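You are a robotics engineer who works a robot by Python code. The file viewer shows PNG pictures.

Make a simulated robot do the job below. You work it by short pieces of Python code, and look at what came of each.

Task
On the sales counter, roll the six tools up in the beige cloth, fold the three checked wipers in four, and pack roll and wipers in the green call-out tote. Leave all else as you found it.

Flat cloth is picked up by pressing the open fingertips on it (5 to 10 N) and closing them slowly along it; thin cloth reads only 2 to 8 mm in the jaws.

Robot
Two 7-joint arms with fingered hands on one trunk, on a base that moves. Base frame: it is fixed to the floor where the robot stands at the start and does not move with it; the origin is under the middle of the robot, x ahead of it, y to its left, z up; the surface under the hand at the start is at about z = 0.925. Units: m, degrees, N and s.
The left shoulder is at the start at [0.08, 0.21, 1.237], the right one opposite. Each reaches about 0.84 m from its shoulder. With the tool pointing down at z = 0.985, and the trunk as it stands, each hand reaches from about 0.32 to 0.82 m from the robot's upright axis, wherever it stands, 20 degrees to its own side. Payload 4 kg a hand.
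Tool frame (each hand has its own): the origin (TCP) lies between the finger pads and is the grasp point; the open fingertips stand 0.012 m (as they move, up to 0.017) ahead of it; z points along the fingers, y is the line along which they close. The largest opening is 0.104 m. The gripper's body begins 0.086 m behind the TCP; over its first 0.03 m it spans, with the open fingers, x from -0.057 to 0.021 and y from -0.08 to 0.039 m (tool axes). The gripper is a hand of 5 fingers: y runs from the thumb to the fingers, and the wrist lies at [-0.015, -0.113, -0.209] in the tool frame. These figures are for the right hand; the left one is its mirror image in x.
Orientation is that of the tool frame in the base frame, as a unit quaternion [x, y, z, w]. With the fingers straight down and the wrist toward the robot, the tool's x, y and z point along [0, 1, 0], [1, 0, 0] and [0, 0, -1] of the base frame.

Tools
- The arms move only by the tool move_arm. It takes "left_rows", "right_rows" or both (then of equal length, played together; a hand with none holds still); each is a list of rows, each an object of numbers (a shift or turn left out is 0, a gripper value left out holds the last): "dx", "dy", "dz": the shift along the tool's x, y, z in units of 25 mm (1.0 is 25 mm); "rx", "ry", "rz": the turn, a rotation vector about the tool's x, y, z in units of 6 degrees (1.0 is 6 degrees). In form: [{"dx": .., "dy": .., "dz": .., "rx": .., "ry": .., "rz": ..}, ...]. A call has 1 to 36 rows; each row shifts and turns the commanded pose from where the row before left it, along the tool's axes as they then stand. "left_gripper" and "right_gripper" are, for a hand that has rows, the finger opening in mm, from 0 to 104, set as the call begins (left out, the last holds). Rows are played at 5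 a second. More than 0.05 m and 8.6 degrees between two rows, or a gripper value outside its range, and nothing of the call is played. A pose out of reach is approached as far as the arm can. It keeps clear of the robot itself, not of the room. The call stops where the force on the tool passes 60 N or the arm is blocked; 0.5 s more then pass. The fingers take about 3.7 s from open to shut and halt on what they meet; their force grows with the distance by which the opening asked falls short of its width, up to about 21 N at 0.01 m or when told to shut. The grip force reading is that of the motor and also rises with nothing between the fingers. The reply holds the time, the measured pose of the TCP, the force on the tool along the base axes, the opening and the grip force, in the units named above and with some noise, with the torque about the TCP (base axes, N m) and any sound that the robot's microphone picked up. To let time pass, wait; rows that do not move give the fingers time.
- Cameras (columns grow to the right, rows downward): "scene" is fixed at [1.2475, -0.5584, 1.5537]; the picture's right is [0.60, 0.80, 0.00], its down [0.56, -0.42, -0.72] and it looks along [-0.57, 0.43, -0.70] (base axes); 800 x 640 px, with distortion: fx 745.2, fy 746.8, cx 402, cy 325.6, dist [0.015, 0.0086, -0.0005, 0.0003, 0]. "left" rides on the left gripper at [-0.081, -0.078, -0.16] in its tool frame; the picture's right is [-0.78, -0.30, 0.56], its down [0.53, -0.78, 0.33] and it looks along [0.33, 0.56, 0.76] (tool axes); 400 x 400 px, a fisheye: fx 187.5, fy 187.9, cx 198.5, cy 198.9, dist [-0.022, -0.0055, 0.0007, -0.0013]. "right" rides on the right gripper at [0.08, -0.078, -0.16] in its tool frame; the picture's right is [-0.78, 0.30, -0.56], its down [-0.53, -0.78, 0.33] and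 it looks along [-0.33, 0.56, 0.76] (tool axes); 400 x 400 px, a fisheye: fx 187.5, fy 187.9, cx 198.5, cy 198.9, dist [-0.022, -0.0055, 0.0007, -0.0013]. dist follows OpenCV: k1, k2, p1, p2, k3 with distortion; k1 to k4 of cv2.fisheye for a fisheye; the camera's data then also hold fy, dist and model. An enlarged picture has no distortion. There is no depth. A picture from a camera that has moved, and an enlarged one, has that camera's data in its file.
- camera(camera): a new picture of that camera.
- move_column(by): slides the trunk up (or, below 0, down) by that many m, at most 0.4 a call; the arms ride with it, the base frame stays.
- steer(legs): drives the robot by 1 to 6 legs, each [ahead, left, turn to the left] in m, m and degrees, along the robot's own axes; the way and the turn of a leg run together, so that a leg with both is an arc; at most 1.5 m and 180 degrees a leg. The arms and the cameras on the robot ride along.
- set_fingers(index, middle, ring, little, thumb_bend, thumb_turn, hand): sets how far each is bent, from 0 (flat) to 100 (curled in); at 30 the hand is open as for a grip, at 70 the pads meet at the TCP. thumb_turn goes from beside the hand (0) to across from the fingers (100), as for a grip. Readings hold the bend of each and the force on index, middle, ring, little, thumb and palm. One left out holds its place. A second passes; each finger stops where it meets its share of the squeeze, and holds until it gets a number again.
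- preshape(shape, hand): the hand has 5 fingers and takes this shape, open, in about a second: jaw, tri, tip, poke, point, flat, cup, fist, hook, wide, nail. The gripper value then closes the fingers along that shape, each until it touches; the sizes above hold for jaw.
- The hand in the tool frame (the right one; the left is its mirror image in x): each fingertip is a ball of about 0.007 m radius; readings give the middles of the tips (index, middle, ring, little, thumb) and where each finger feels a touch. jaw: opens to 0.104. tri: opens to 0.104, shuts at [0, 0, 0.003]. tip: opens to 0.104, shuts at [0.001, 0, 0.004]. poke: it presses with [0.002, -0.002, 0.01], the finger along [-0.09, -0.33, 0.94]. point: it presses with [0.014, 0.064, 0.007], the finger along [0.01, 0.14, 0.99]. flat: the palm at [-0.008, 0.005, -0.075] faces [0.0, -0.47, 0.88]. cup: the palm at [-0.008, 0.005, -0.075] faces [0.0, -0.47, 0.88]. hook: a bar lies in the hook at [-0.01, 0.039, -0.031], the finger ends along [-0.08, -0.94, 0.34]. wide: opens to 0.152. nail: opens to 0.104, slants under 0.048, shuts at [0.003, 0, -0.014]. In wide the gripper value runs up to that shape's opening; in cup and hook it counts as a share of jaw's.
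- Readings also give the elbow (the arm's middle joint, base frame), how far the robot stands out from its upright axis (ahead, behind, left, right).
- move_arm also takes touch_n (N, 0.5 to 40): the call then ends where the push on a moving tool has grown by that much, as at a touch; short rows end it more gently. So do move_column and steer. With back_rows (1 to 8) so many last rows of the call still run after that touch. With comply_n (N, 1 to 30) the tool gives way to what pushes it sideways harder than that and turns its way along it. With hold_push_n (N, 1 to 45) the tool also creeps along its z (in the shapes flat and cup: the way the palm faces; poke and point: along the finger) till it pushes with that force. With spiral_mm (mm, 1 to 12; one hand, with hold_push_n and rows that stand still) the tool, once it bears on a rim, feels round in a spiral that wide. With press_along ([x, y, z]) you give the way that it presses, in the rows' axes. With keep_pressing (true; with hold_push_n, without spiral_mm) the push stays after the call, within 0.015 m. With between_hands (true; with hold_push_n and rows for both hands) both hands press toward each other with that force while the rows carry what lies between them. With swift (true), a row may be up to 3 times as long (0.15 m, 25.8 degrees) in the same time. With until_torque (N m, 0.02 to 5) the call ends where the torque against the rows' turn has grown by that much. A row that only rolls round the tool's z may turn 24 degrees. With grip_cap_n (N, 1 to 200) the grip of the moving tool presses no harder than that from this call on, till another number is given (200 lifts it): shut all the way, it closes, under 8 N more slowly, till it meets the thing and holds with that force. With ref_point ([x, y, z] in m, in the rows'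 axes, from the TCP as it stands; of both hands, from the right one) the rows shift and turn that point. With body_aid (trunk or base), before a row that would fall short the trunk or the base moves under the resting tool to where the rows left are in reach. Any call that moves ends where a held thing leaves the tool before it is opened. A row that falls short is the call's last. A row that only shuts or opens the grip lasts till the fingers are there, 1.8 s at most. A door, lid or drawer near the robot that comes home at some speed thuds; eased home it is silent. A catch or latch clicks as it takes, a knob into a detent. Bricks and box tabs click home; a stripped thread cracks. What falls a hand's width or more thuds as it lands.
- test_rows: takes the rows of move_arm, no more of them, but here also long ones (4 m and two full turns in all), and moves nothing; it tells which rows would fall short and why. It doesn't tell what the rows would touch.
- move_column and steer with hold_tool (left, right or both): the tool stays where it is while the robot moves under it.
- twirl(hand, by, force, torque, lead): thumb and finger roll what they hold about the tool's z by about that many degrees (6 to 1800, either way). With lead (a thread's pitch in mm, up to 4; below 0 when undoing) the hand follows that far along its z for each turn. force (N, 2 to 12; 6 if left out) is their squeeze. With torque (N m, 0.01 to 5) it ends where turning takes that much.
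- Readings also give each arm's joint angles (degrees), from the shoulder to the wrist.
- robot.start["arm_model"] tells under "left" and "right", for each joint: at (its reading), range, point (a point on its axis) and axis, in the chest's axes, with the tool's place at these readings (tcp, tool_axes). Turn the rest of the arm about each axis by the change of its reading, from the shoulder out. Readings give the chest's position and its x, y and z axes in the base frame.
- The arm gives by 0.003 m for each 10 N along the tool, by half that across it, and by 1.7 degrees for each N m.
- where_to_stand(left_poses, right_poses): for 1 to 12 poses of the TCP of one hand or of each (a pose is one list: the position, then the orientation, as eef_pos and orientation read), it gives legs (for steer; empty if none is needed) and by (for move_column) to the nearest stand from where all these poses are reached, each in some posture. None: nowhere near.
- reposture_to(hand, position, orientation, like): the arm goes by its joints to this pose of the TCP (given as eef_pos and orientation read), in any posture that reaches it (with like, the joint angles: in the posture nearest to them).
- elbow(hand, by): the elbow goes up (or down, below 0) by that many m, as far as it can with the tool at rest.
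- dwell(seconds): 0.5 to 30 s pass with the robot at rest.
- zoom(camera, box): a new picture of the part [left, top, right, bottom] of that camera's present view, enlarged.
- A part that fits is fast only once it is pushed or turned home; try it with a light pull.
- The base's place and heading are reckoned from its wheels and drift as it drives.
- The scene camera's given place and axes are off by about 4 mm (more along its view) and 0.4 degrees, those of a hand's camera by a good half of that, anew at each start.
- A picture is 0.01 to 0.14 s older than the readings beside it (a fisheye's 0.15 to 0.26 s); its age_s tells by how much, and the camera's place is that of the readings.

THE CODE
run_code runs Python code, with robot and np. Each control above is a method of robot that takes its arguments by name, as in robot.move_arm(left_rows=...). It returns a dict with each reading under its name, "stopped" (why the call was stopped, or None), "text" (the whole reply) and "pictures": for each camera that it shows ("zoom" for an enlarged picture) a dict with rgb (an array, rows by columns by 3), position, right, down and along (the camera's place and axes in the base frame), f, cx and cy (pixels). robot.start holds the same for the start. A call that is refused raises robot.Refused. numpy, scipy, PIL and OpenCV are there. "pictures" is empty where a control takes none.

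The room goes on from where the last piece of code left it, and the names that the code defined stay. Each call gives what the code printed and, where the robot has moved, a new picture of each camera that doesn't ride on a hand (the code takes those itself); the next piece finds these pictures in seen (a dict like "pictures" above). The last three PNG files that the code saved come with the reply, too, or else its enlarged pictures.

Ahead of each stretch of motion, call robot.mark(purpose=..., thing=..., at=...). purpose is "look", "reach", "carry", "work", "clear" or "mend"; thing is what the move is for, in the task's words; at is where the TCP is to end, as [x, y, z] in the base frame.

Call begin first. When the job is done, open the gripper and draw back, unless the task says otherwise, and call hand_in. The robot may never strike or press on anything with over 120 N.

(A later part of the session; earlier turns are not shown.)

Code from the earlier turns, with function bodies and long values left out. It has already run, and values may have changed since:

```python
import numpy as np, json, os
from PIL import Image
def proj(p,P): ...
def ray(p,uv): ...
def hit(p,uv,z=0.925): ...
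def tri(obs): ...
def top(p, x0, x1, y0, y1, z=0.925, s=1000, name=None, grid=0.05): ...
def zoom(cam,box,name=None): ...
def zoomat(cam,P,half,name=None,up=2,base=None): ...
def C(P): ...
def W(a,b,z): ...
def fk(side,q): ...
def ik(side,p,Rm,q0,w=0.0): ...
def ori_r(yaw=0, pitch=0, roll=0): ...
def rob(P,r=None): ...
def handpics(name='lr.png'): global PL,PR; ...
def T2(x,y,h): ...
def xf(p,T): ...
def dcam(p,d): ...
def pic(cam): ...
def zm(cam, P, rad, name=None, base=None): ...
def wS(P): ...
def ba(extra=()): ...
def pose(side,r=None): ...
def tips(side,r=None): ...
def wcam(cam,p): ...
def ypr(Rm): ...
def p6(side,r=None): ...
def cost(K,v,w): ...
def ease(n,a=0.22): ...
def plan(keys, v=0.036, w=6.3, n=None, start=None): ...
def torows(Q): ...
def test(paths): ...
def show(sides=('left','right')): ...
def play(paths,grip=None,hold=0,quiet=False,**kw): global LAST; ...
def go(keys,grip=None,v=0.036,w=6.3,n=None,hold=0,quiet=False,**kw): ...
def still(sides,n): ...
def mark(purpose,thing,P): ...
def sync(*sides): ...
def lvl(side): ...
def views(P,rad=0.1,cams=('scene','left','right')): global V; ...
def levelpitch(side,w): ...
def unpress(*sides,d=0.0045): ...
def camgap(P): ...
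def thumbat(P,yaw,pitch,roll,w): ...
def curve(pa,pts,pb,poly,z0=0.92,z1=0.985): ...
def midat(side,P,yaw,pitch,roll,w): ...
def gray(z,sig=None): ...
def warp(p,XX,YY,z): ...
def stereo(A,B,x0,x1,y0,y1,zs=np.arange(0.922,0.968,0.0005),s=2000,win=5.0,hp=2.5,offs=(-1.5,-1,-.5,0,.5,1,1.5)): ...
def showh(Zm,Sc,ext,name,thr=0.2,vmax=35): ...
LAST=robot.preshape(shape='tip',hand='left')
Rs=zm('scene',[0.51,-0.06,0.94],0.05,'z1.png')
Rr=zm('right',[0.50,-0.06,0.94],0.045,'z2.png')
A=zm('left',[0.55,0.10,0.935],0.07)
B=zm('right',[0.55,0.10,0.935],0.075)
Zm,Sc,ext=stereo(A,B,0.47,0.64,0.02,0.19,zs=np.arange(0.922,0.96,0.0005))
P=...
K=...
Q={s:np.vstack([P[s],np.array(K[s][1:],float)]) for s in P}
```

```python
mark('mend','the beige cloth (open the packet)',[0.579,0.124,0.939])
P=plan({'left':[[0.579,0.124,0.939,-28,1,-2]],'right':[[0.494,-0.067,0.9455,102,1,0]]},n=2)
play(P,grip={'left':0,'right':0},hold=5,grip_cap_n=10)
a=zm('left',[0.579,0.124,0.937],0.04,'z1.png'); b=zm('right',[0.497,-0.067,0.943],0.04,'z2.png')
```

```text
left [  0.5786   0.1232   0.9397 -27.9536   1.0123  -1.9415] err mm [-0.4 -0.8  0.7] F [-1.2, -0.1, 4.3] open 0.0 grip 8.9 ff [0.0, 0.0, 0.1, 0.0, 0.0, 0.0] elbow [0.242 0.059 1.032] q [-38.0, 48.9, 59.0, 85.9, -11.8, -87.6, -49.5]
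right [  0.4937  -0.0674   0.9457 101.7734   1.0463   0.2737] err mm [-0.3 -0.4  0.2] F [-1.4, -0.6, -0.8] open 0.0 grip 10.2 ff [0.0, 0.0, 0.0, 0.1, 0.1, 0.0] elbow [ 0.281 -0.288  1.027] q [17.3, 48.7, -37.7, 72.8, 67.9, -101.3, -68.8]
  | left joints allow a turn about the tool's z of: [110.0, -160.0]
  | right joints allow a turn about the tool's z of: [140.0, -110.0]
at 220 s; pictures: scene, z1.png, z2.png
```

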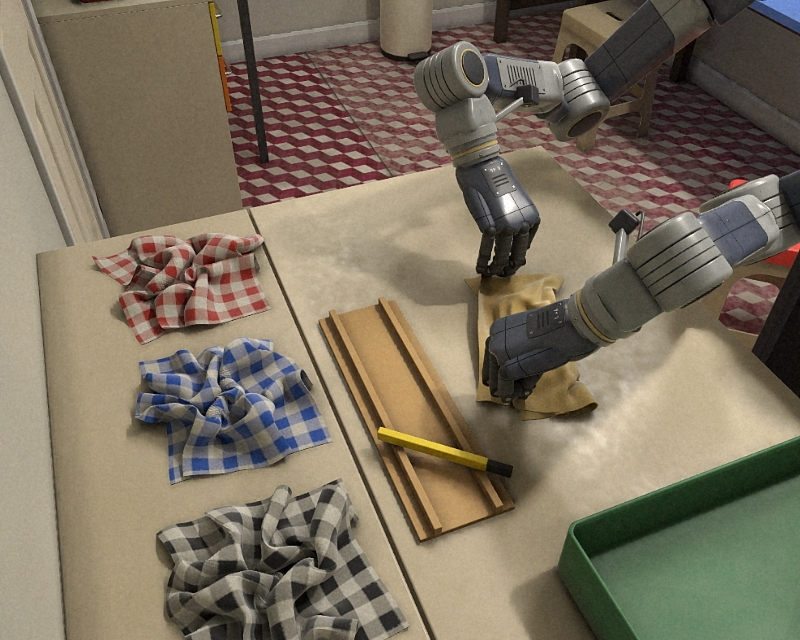

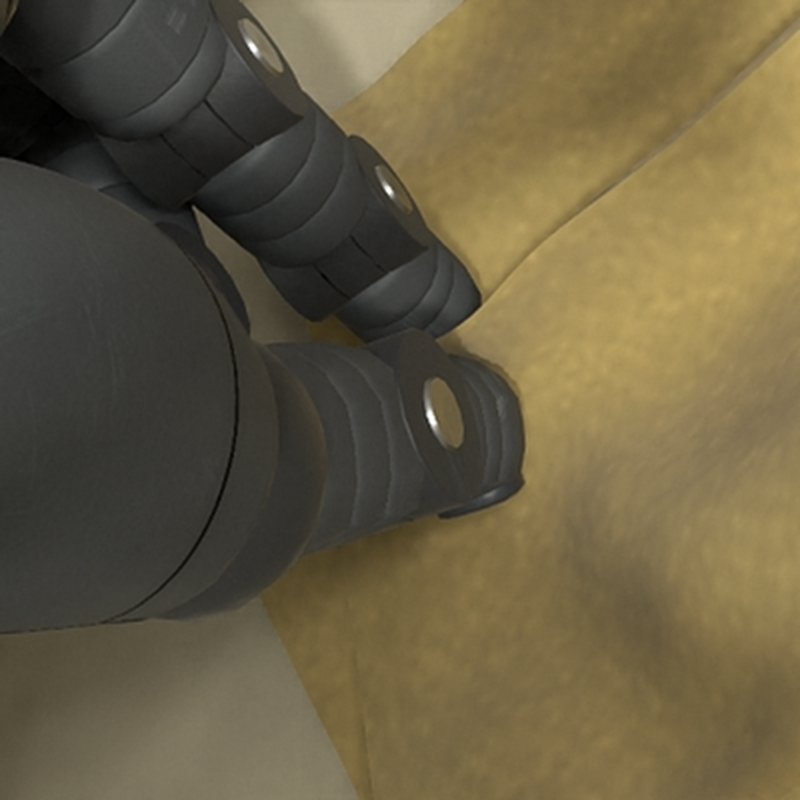

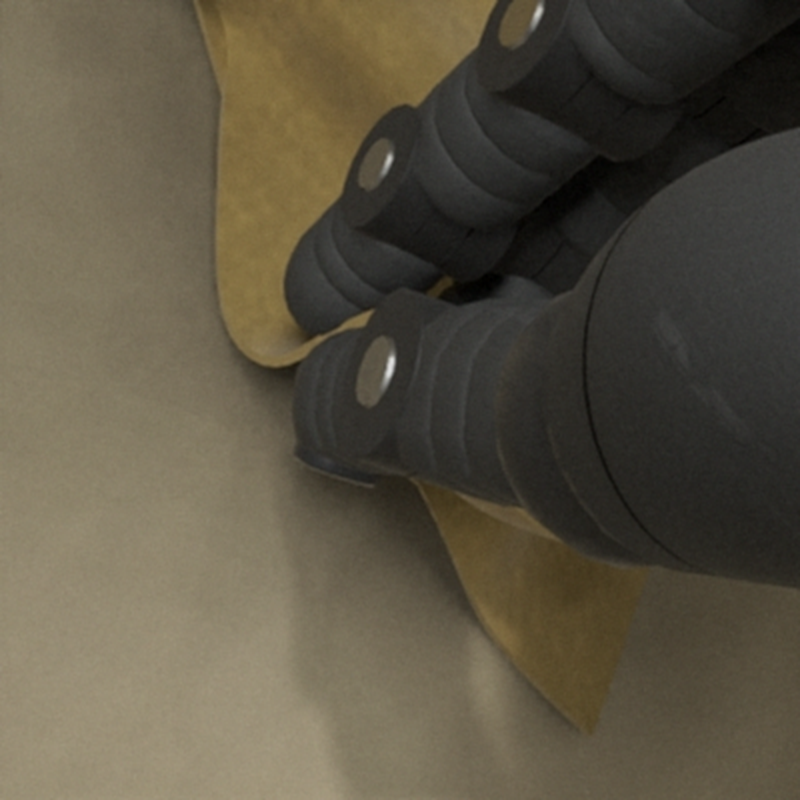

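```python
mark('mend','the beige cloth (open the packet)',[0.475,0.155,1.02])
go({'left':[[0.55,0.135,0.985,-22,0,-2],[0.475,0.152,1.018,-10,0,0]],'right':[[0.488,-0.068,1.005,110,0,0],[0.45,-0.068,1.052,120,0,0]]},v=0.022)
views([0.52,0.04,0.95],0.12,['scene'])
a=zm('left',[0.47,0.08,0.96],0.075,'z2.png'); b=zm('right',[0.49,-0.02,0.96],0.085,'z3.png')
```

```text
left [  0.4747   0.1516   1.0181 -10.1954  -0.3468  -0.5475] err mm [-0.3 -0.4  0.1] F [-3.0, -0.1, -0.2] open 0.0 grip 9.9 ff [0.0, 0.0, 0.0, 0.0, 0.0, 0.1] elbow [0.205 0.033 1.026] q [-49.8, 47.4, 58.0, 116.0, -26.3, -103.3, -36.7]
right [  0.4503  -0.0681   1.0519 119.6412   0.1812   0.1402] err mm [ 0.3 -0.1 -0.1] F [1.0, -0.7, -0.8] open 0.0 grip 10.1 ff [0.0, 0.0, 0.0, 0.1, 0.0, 0.0] elbow [ 0.325 -0.341  1.121] q [24.4, 69.4, -55.7, 78.0, 97.5, -104.9, -65.9]
  | left joints allow a turn about the tool's z of: [130.0, -200.0]
  | right joints allow a turn about the tool's z of: [230.0, -110.0]
at 223 s; pictures: scene, z1.png, z2.png, z3.png
```

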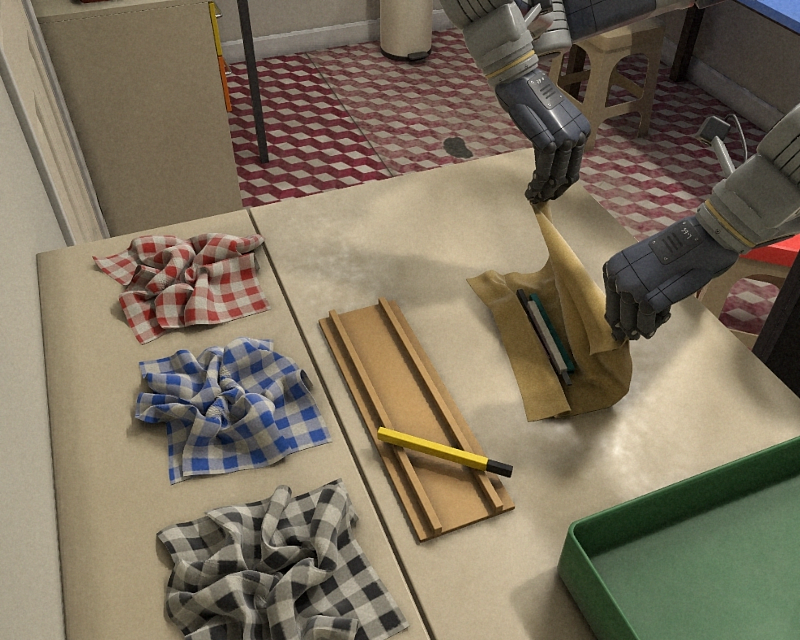

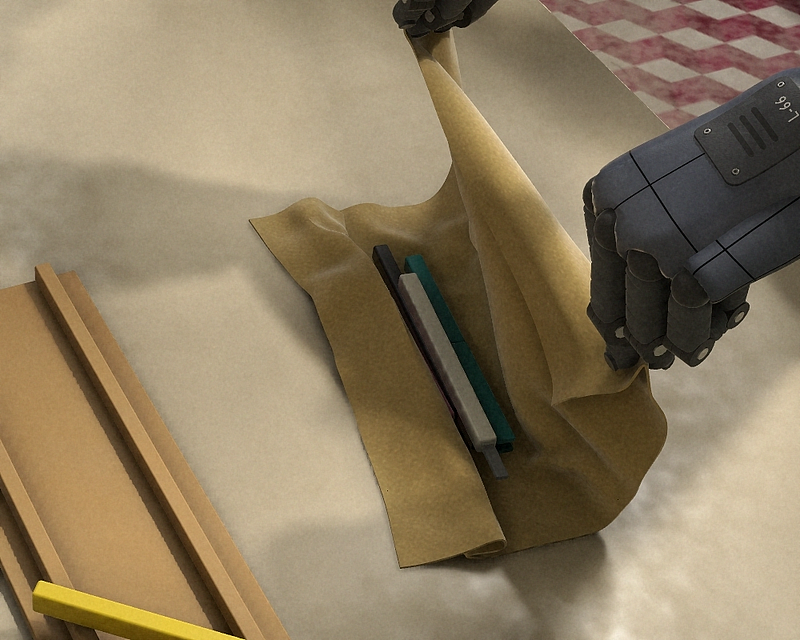

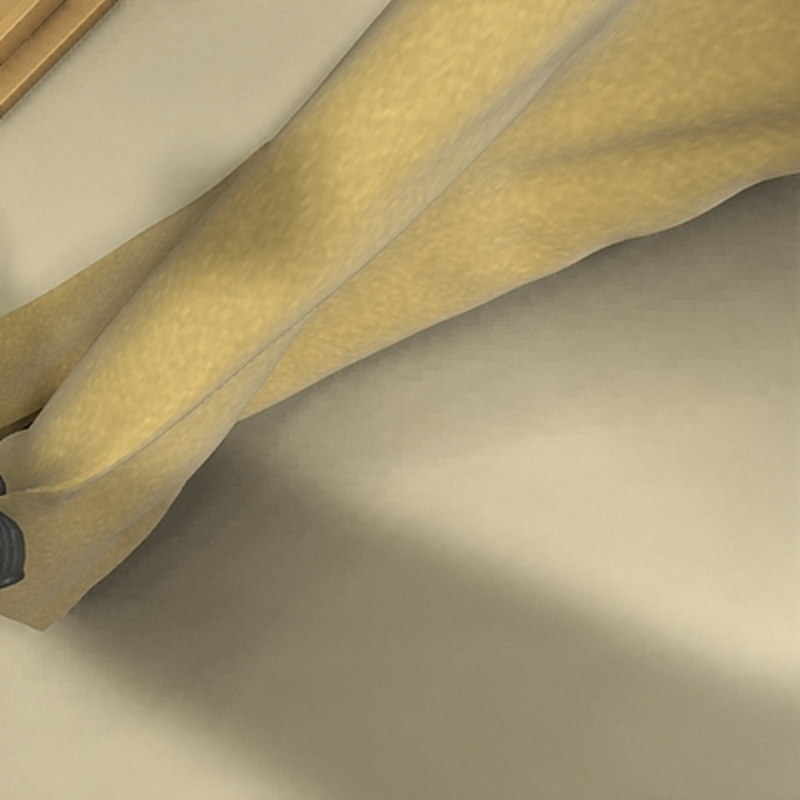

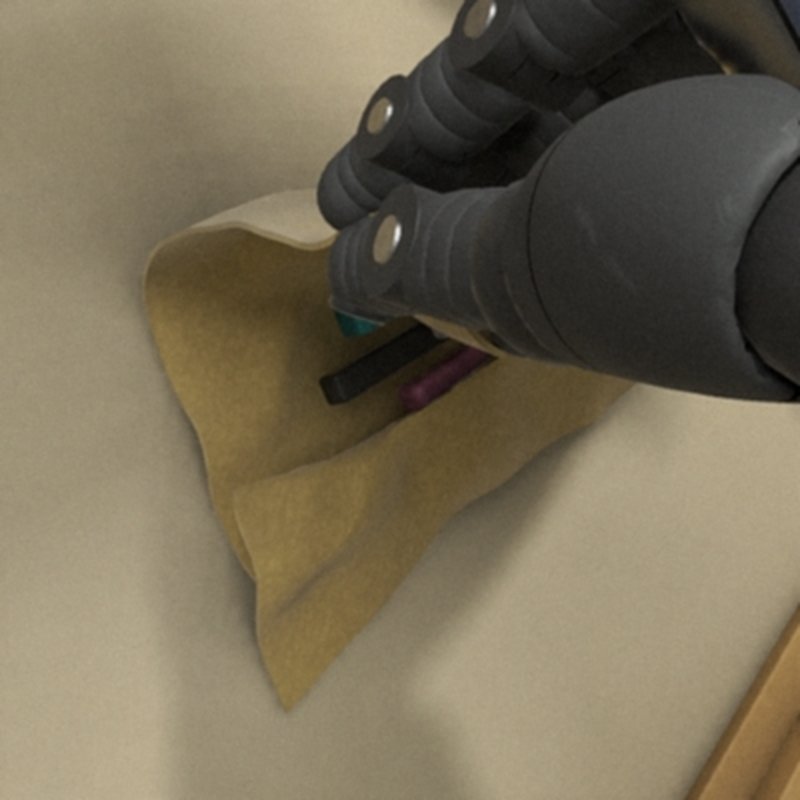

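```python
mark('mend','the beige cloth (open the packet)',[0.368,0.158,0.942])
P=plan({'left':[[0.41,0.157,0.998,-5,0,0],[0.368,0.158,0.945,-5,-8,0]],'right':[[0.37,-0.069,1.018,135,0,0],[0.322,-0.070,0.945,142,0,0]]},v=0.025)
play(P)
views([0.45,0.04,0.93],0.15,['scene'])
a=zm('left',[0.42,0.10,0.93],0.075,'z2.png'); b=zm('right',[0.36,-0.03,0.93],0.075,'z3.png')
```

```text
left [ 0.3676  0.1571  0.9449 -4.8998 -7.9957 -0.2452] err mm [-0.4 -0.9 -0.1] F [-0.9, 0.0, -0.7] open 0.0 grip 10.2 ff [0.0, 0.1, 0.0, 0.0, 0.1, 0.0] elbow [0.086 0.088 0.962] q [-77.8, 23.9, 79.7, 130.2, -18.0, -103.6, -20.9]
right [  0.3213  -0.0693   0.9454 141.509    0.41    -0.0496] err mm [-0.7  0.7  0.4] F [0.2, 0.4, 0.3] open 0.0 grip 10.0 ff [0.1, 0.1, 0.0, 0.1, 0.0, 0.0] elbow [ 0.273 -0.381  1.081] q [36.7, 59.2, -81.0, 99.2, 97.7, -96.7, -78.4]
  | left joints allow a turn about the tool's z of: [20.0, -210.0]
  | right joints allow a turn about the tool's z of: [150.0, -130.0]
at 225 s; pictures: scene, z1.png, z2.png, z3.png
```

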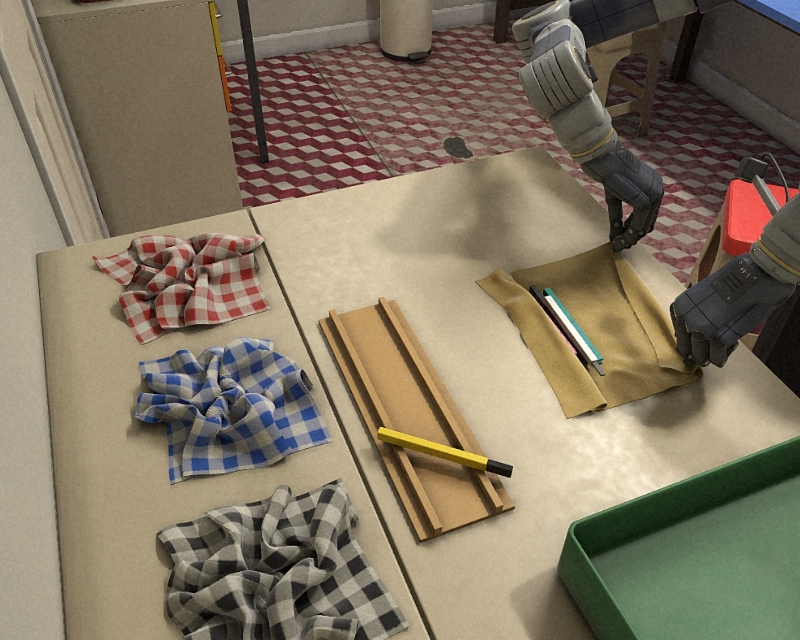

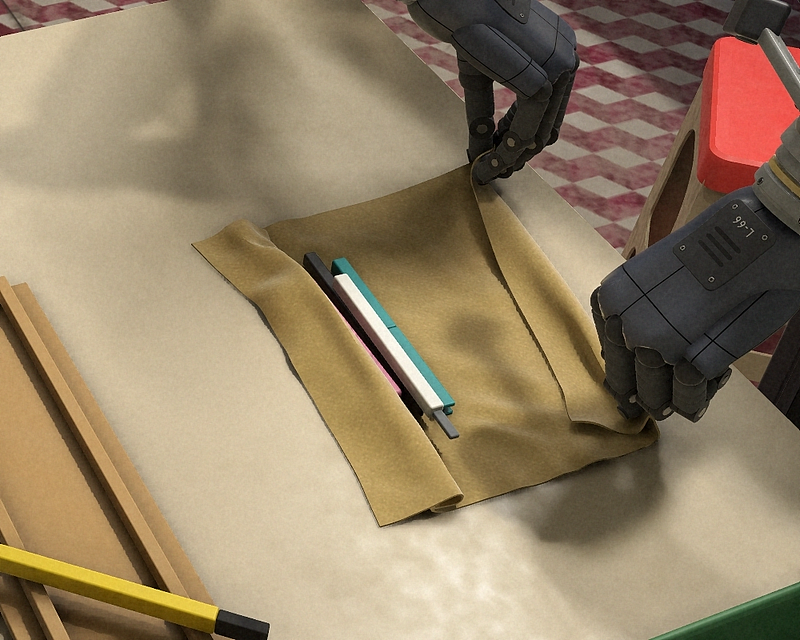

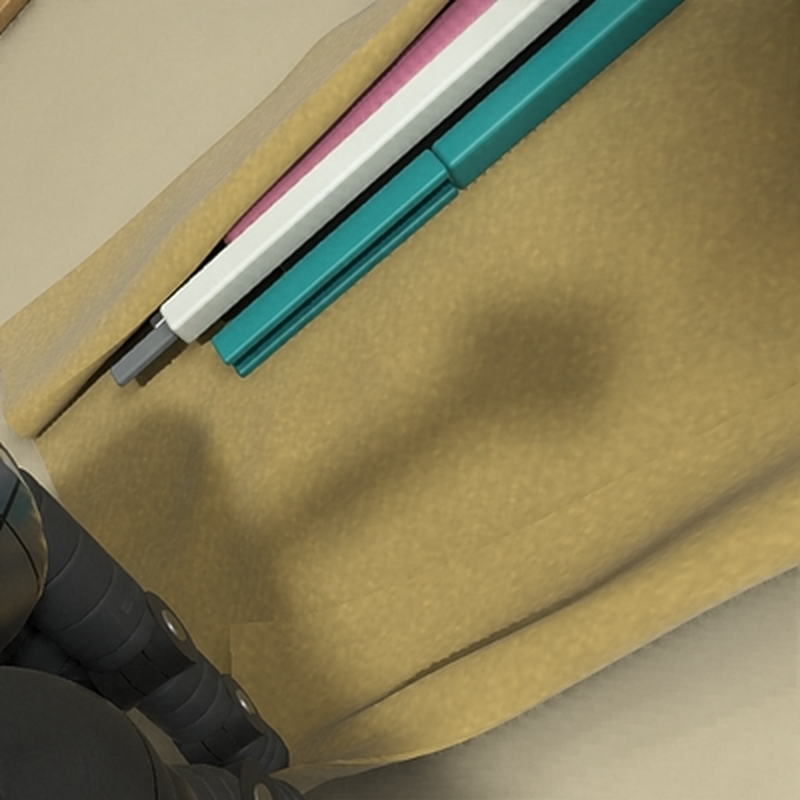

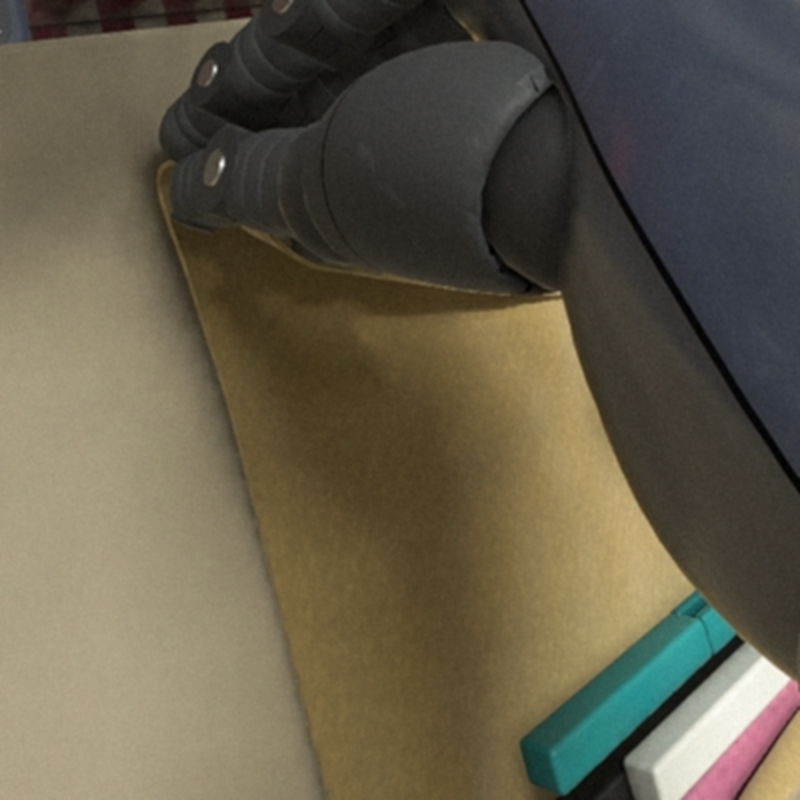

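```python
S=V['scene']
Image.fromarray(top(S,0.27,0.66,-0.13,0.23,z=0.928,s=2600,grid=0.02)).save('z1.png')
E=zm('scene',[0.51,0.16,0.93],0.045,'z2.png'); E2=zm('scene',[0.51,0.0,0.93],0.06,'z3.png')
```

```text
at 225 s; pictures: z1.png, z2.png, z3.png
```

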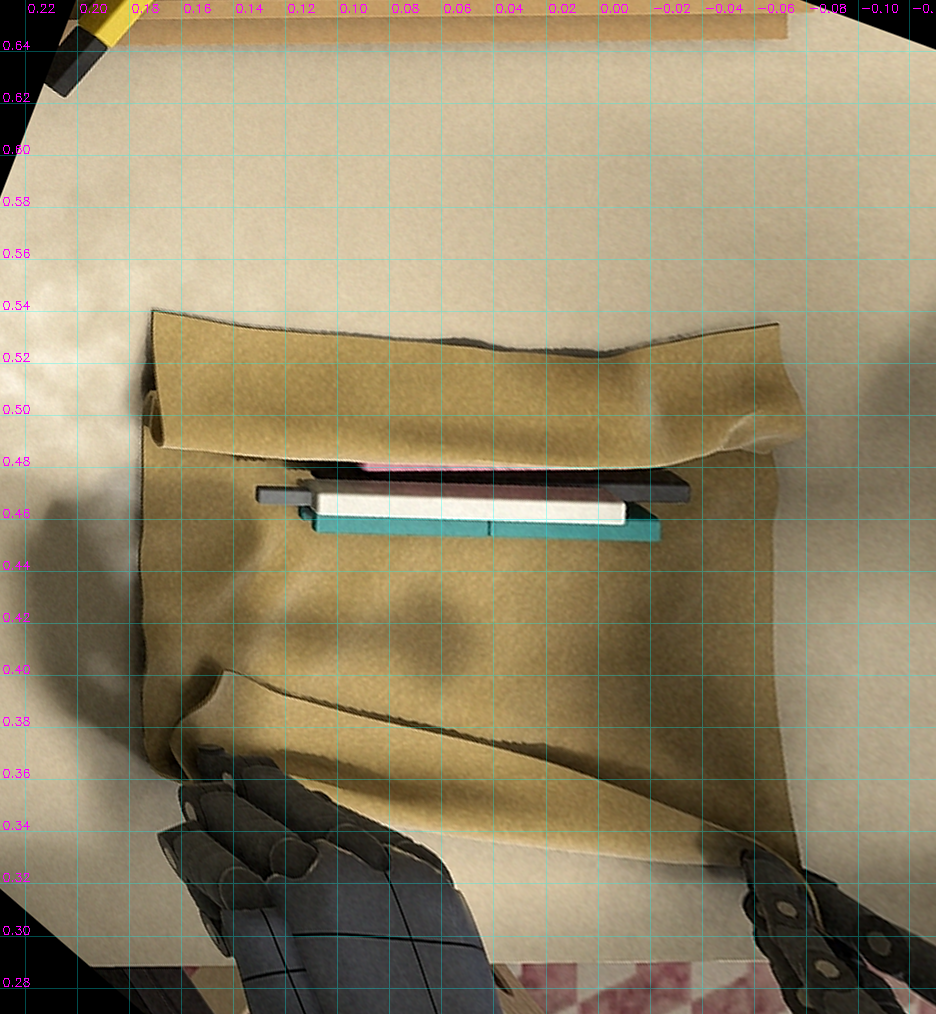

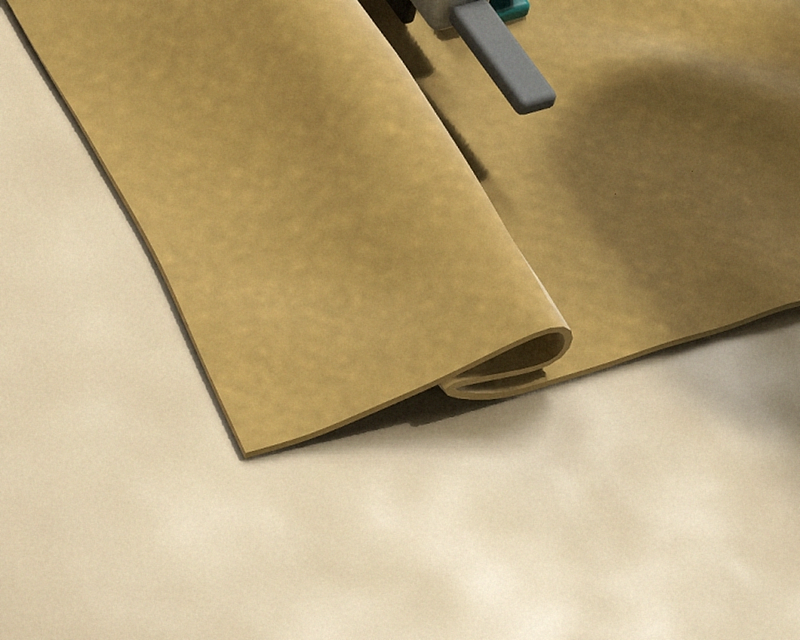

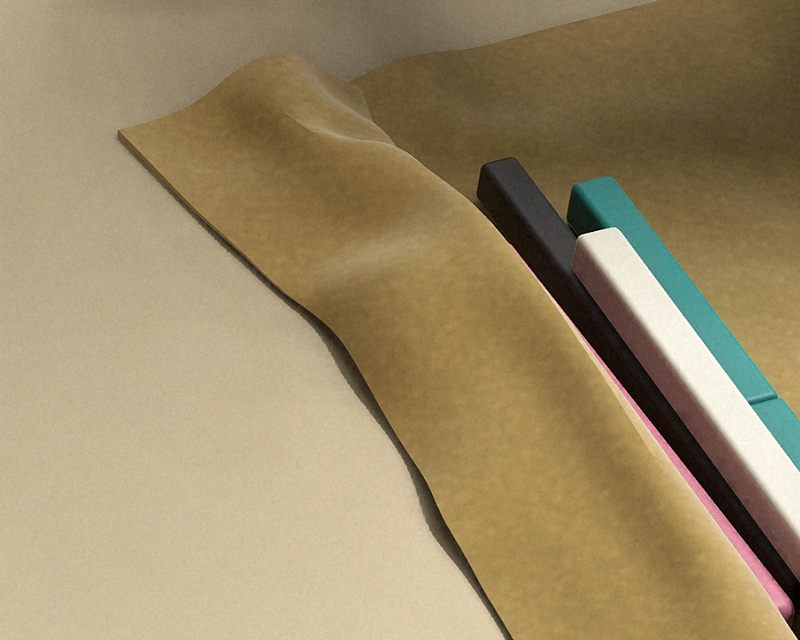

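```python
a=zm('left',[0.485,0.07,0.935],0.06,'z1.png'); b=zm('right',[0.485,-0.0,0.935],0.055,'z2.png'); c=zm('scene',[0.485,0.10,0.935],0.035,'z3.png')
print(a['position'],b['position'])
```

```text
[0.3045 0.0823 1.1148] [ 0.3334 -0.181   1.1031]
at 225 s; pictures: z1.png, z2.png, z3.png
```

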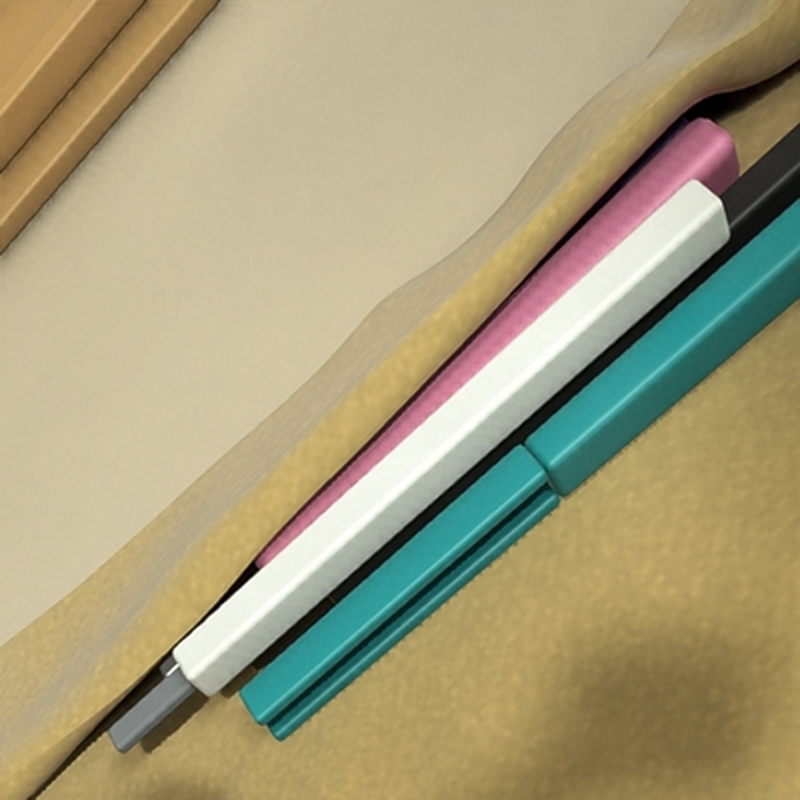

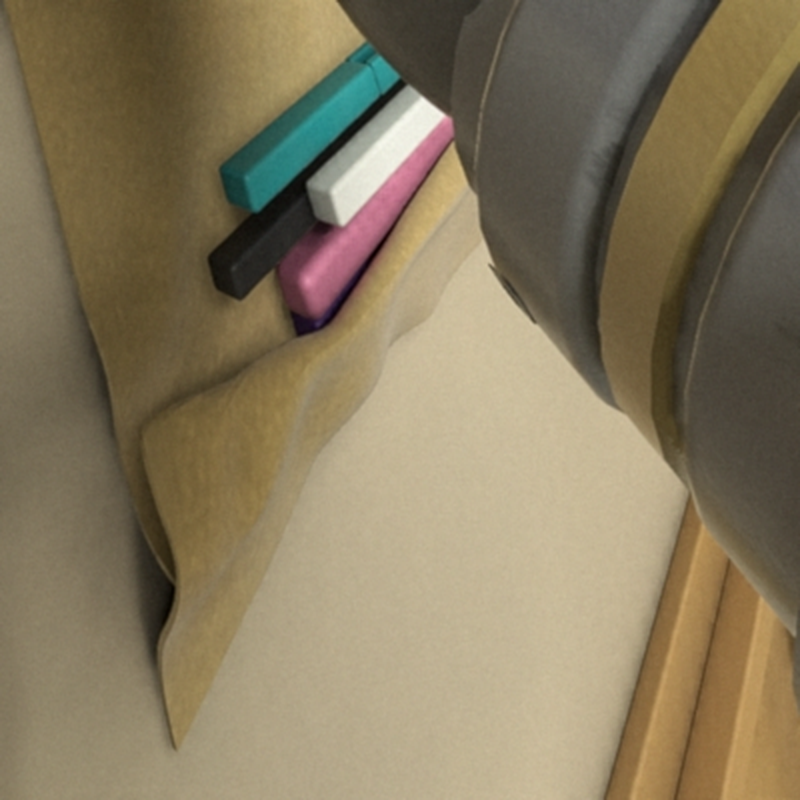

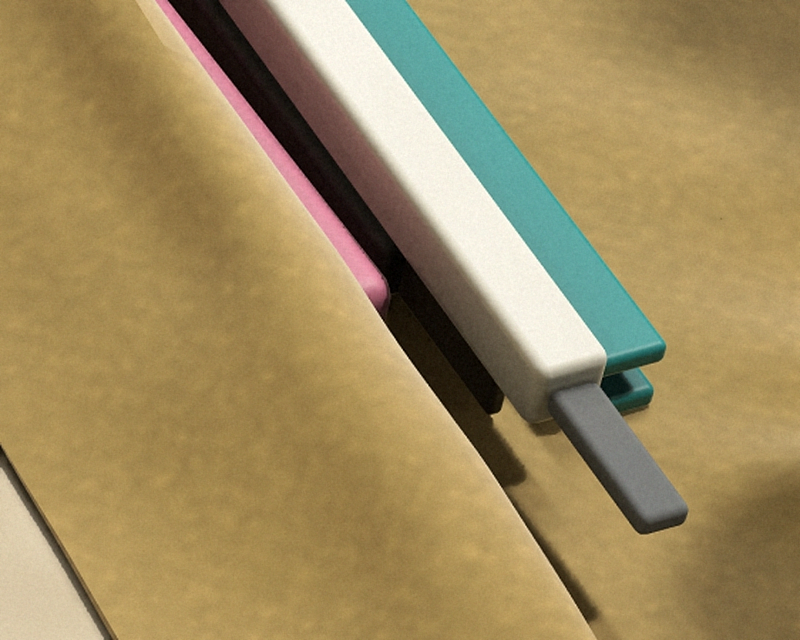

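```python
print('teal R top near',tri([(E2,(612,177)),(b,(220,168))]))
print('teal R top far',tri([(E2,(572,184)),(b,(243,178))]))
print('black R top',tri([(E2,(515,158)),(b,(208,262))]))
print('white R top near',tri([(E2,(618,228)),(b,(307,182)),(a,(722,200))]))
print('white L top near',tri([(c,(605,355)),(a,(193,674))]))
print('teal L top near',tri([(c,(665,345)),(a,(258,722))]))
print('pink R',tri([(a,(710,122)),(b,(303,292))]))
Y1=zm('scene',[0.68,0.19,0.945],0.06,'z1.png')
Image.fromarray(top(Y1,0.61,0.77,0.11,0.26,z=0.951,s=5000,grid=0.01)).save('z2.png')
```

```text
teal R top near (array([ 0.4534, -0.0192,  0.9312]), [0.0008398278222370181, 0.0008398278222370966])
teal R top far (array([ 0.4603, -0.0161,  0.9332]), [0.004157003672539293, 0.0041570036725393205])
black R top (array([ 0.468 , -0.0312,  0.9307]), [0.0007178765668394804, 0.0007178765668395267])
white R top near (array([0.467 , 0.0038, 0.9403]), [0.0010629127890540322, 0.0027000399420800954, 0.0024461977064029945])
white L top near (array([0.472 , 0.1184, 0.9421]), [0.000146237304632277, 0.0001462373046321408])
teal L top near (array([0.4598, 0.1143, 0.9345]), [0.0006555832122564156, 0.0006555832122563133])
pink R (array([ 0.4875, -0.0056,  0.9354]), [0.0013830871058357864, 0.0013830871058356717])
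at 225 s; pictures: z1.png, z2.png
```

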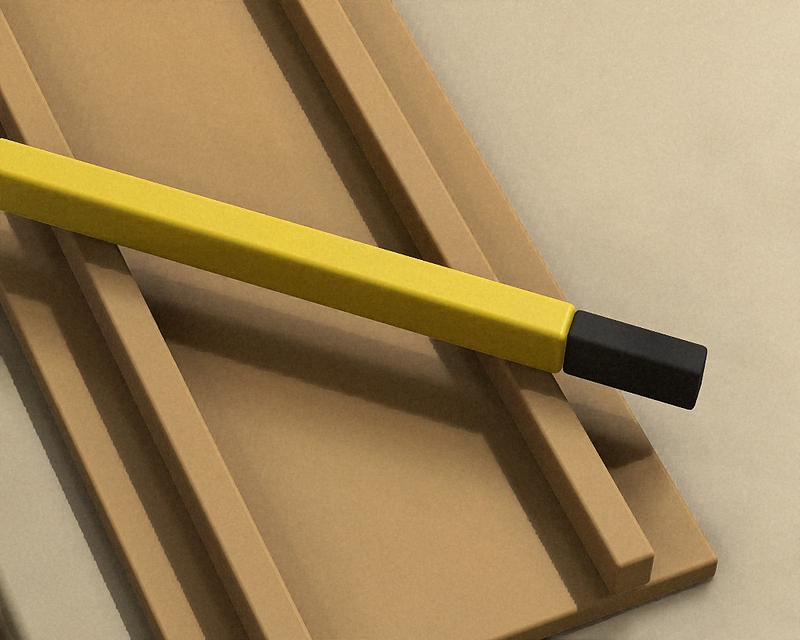

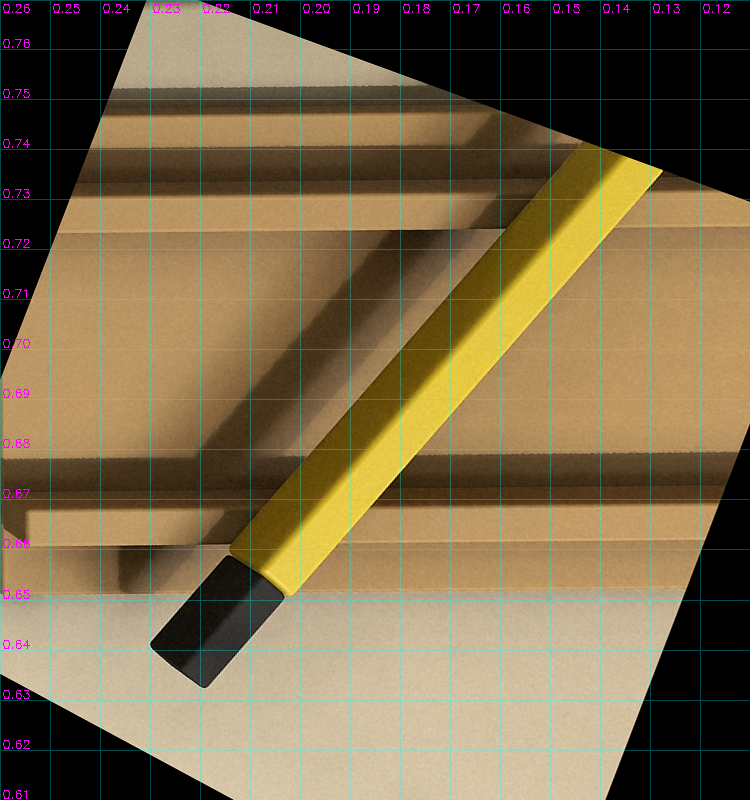

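```python
mark('clear','the beige cloth',[0.37,0.16,0.99])
play(still(['left','right'],3),grip={'left':20,'right':26},quiet=True)
mark('reach','the yellow tool',[0.641,0.216,0.951])
P=plan({'left':[[0.372,0.16,0.985,-3,-6,0],[0.52,0.19,1.01,22,0,0],[0.638,0.215,0.985,47,1,0],[0.6415,0.2162,0.9515,48.6,1,0]],
        'right':[[0.322,-0.07,0.985,138,0,0],[0.42,-0.07,1.02,90,-5,0],[0.50,-0.06,1.01,45,-10,0]]})
print(len(P['left']),camgap(P).min()); r=robot.test_rows(**{s+'_rows':torows(Q) for s,Q in P.items()}); print(r['text'].split('\n')[0])
if r['text'].startswith('every row'):
    play(P,grip={'left':19,'right':46})
    print(tips('left')[[0,4]])
    a=zm('left',[0.641,0.216,0.947],0.035,'z1.png'); views([0.43,0.05,0.93],0.14,['scene']); a=zm('left',[0.641,0.216,0.947],0.035,'z2.png')
```

```text
21 0.258
every row is in reach
left [ 0.6413  0.2155  0.9509 48.7072  0.8344 -0.0125] err mm [-0.2 -0.7 -0.6] F [-1.0, 2.6, 1.2] open 0.0198 grip 0.1 ff [0.0, 0.0, 0.0, 0.1, 0.0, 0.1] elbow [0.276 0.054 1.068] q [-34.5, 58.1, 52.6, 66.4, -65.4, -73.4, 34.6]
right [  0.5003  -0.0606   1.0093  45.0403 -10.3793   0.2813] err mm [ 0.3 -0.6 -0.7] F [0.3, 0.2, 1.1] open 0.0447 grip 0.0 ff [0.0, 0.0, 0.0, 0.0, 0.0, 0.1] elbow [ 0.317 -0.375  1.15 ] q [30.6, 74.2, -74.2, 92.4, 68.8, -79.8, 12.0]
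  | left joints allow a turn about the tool's z of: [140.0, -60.0]
  | right joints allow a turn about the tool's z of: [160.0, -100.0]
[[0.6524 0.2268 0.9474]
 [0.6298 0.2021 0.9475]]
at 231 s; pictures: scene, z1.png, z2.png
```

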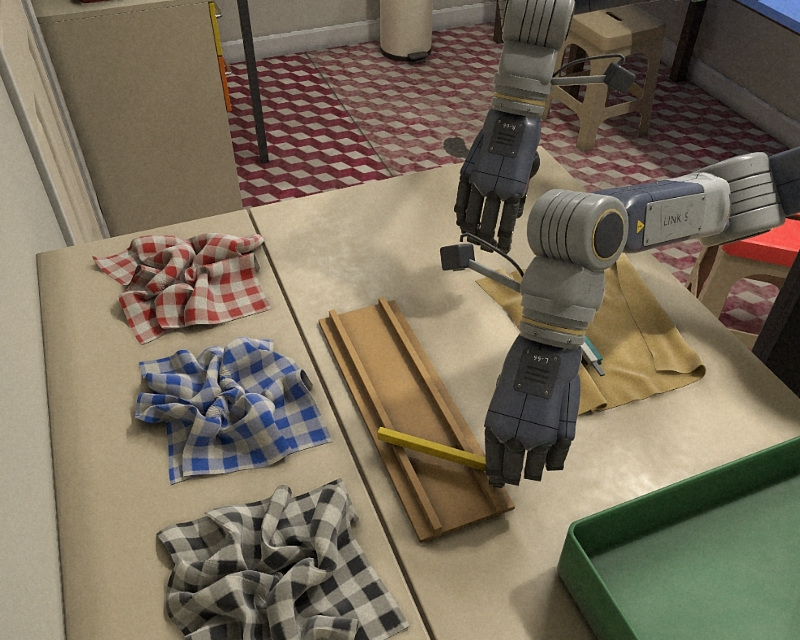

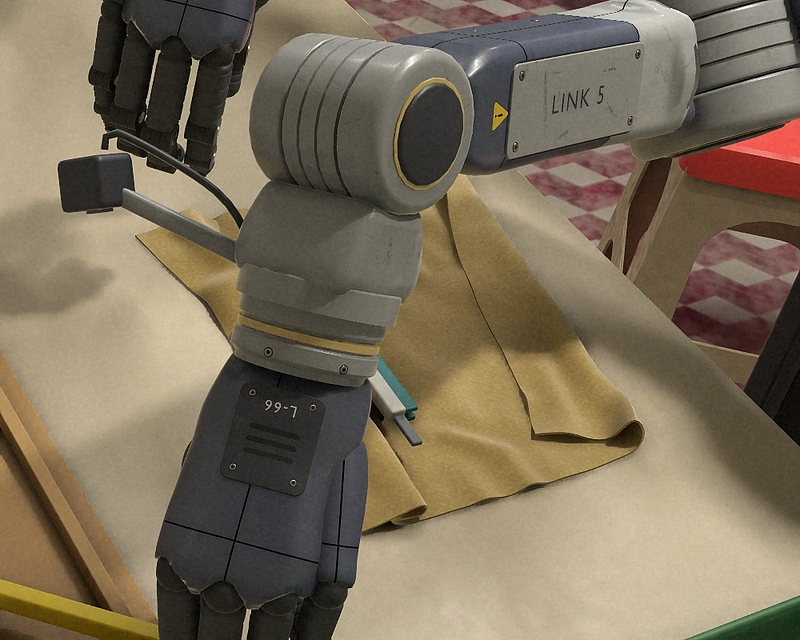

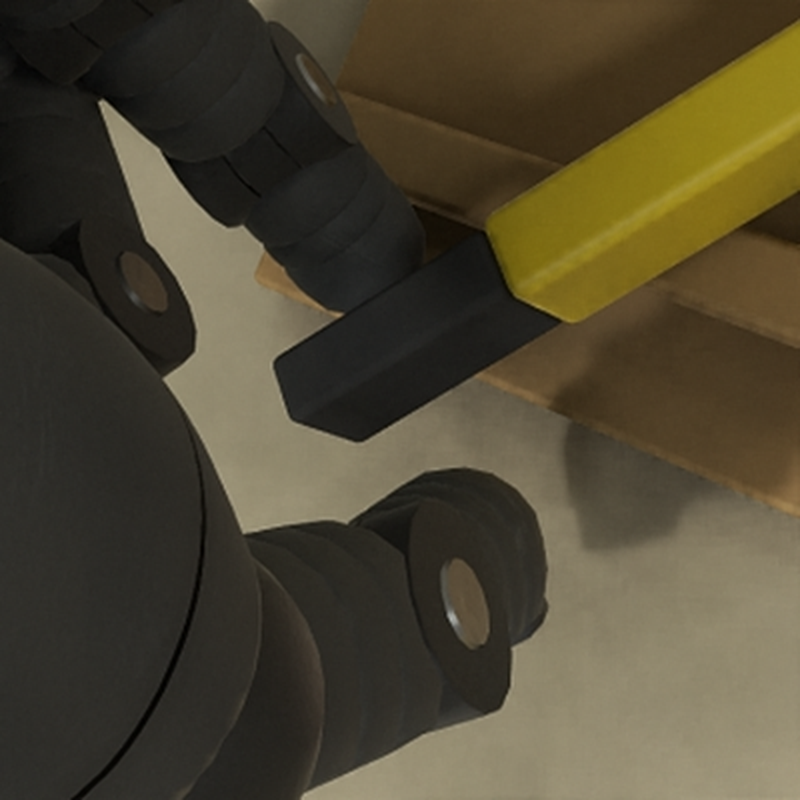

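```python
play(still(['left'],5),grip={'left':0},grip_cap_n=10)
if LAST['left_finger forces'][0]>6 and LAST['left_finger forces'][4]>6:
    mark('carry','the yellow tool',[0.449,0.126,0.9395])
    go({'left':[[0.632,0.213,0.985,46,1,0],[0.54,0.165,0.992,18,1,0],[0.452,0.128,0.972,-1,1,0],[0.4485,0.126,0.947,-2,1,0]]})
    views([0.46,0.06,0.935],0.08,['scene','left','right'])
```

```text
left [ 0.6409  0.2154  0.9508 48.7072  0.8344 -0.0125] err mm [-0.6 -0.8 -0.7] F [-1.0, 2.3, 1.5] open 0.0066 grip 10.2 ff [8.0, 0.0, 0.1, 0.0, 8.0, 0.0] elbow [0.276 0.054 1.068] q [-34.5, 58.1, 52.6, 66.5, -65.4, -73.4, 34.6]
  | left_touch: [[-0.0008, 0.0036, 0.0029], -, -, -, [-0.0002, -0.0029, 0.0022]]
  | left joints allow a turn about the tool's z of: [140.0, -60.0]
left [ 0.4478  0.1256  0.9463 -2.0344  0.7139 -0.1242] err mm [-0.7 -0.4 -0.7] F [-0.5, 0.7, 1.2] open 0.0066 grip 9.9 ff [8.1, 0.0, 0.1, 0.1, 8.1, 0.1] elbow [0.105 0.079 0.966] q [-70.7, 27.2, 67.8, 119.2, -21.4, -89.0, -13.0]
  | left_touch: [[-0.0006, 0.0039, 0.003], -, -, -, [0.0004, -0.0034, 0.003]]
  | left joints allow a turn about the tool's z of: [60.0, -200.0]
at 236 s; pictures: scene, z1.png, z2.png, z3.png
```

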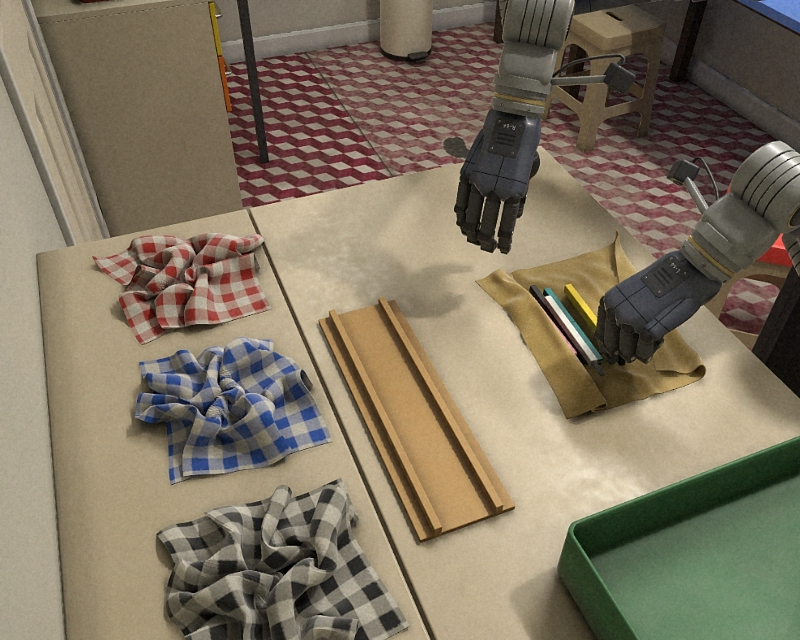

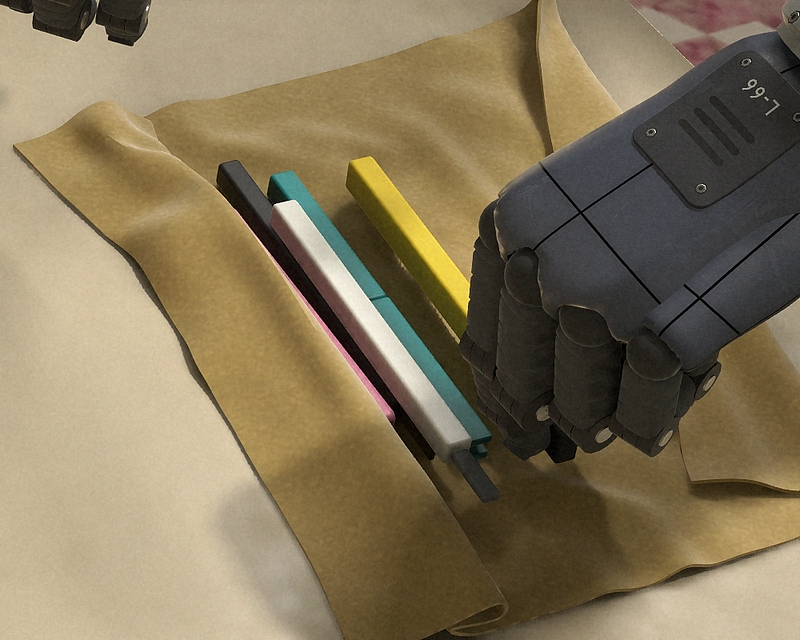

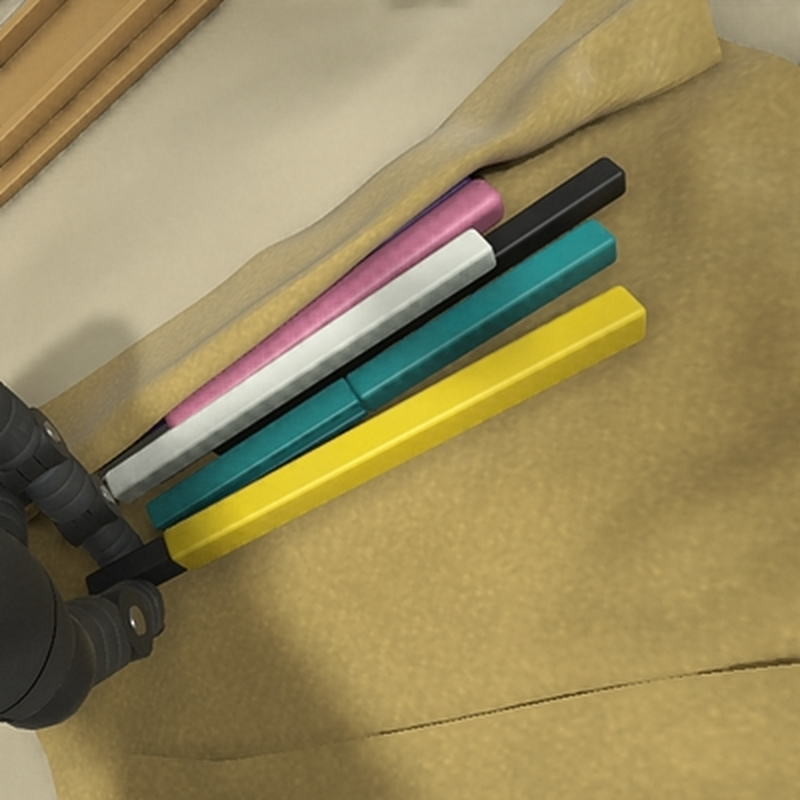

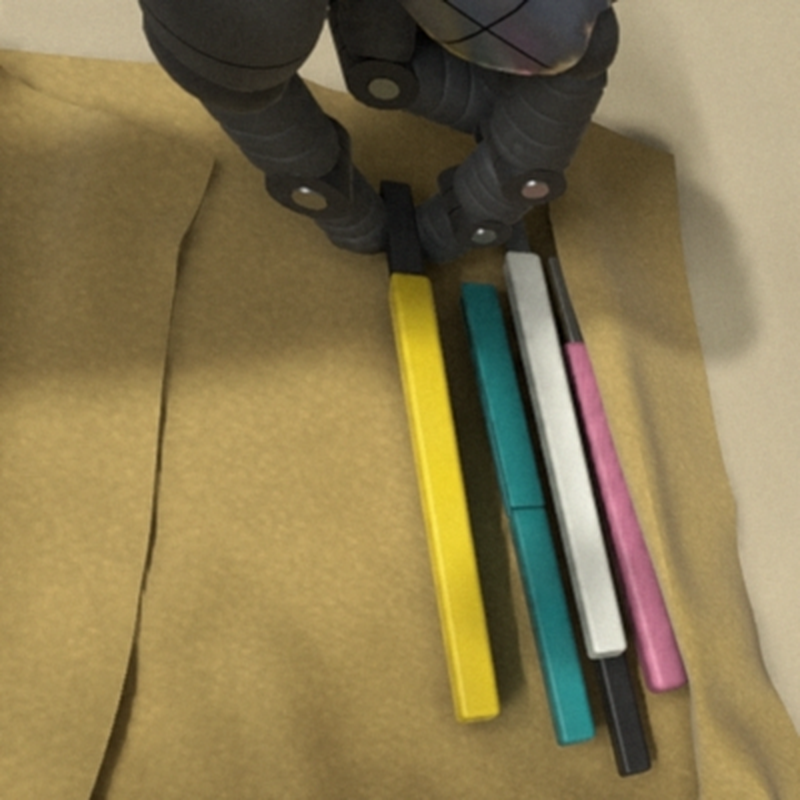

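```python
go({'left':[[0.4505,0.126,0.9395,1.0,1,0]]},n=3,quiet=True)
mark('clear','the yellow tool',[0.45,0.13,0.98])
play(still(['left'],2),grip={'left':15},quiet=True)
mark('reach','the beige cloth (its far flap)',[0.505,0.145,0.99])
go({'left':[[0.449,0.129,0.975,0,0,0],[0.503,0.15,0.99,-45,-16,0]]},grip={'left':15})
LAST=robot.preshape(shape='tip',hand='right')
show(['right'])
views([0.49,0.05,0.93],0.12,['scene','left','right'])
```

```text
left [  0.5024   0.1492   0.9897 -45.2061 -16.1182  -0.1874] err mm [-0.6 -0.8 -0.3] F [0.5, 1.8, 0.4] open 0.0154 grip 0.0 ff [0.0, 0.0, 0.0, 0.0, 0.1, 0.1] elbow [0.268 0.069 1.047] q [-33.0, 53.3, 47.3, 90.5, -22.4, -115.5, -62.5]
  | left joints allow a turn about the tool's z of: [100.0, -170.0]
right [  0.5001  -0.0605   1.0094  45.0403 -10.3793   0.2813] err mm [ 0.1 -0.5 -0.6] F [0.4, 1.0, 0.5] open 0.0937 grip 0.1 ff [0.0, 0.0, 0.1, 0.0, 0.0, 0.0] elbow [ 0.316 -0.376  1.15 ] q [30.6, 74.2, -74.2, 92.4, 68.8, -79.7, 11.9]
at 242 s; pictures: scene, z1.png, z2.png, z3.png
```

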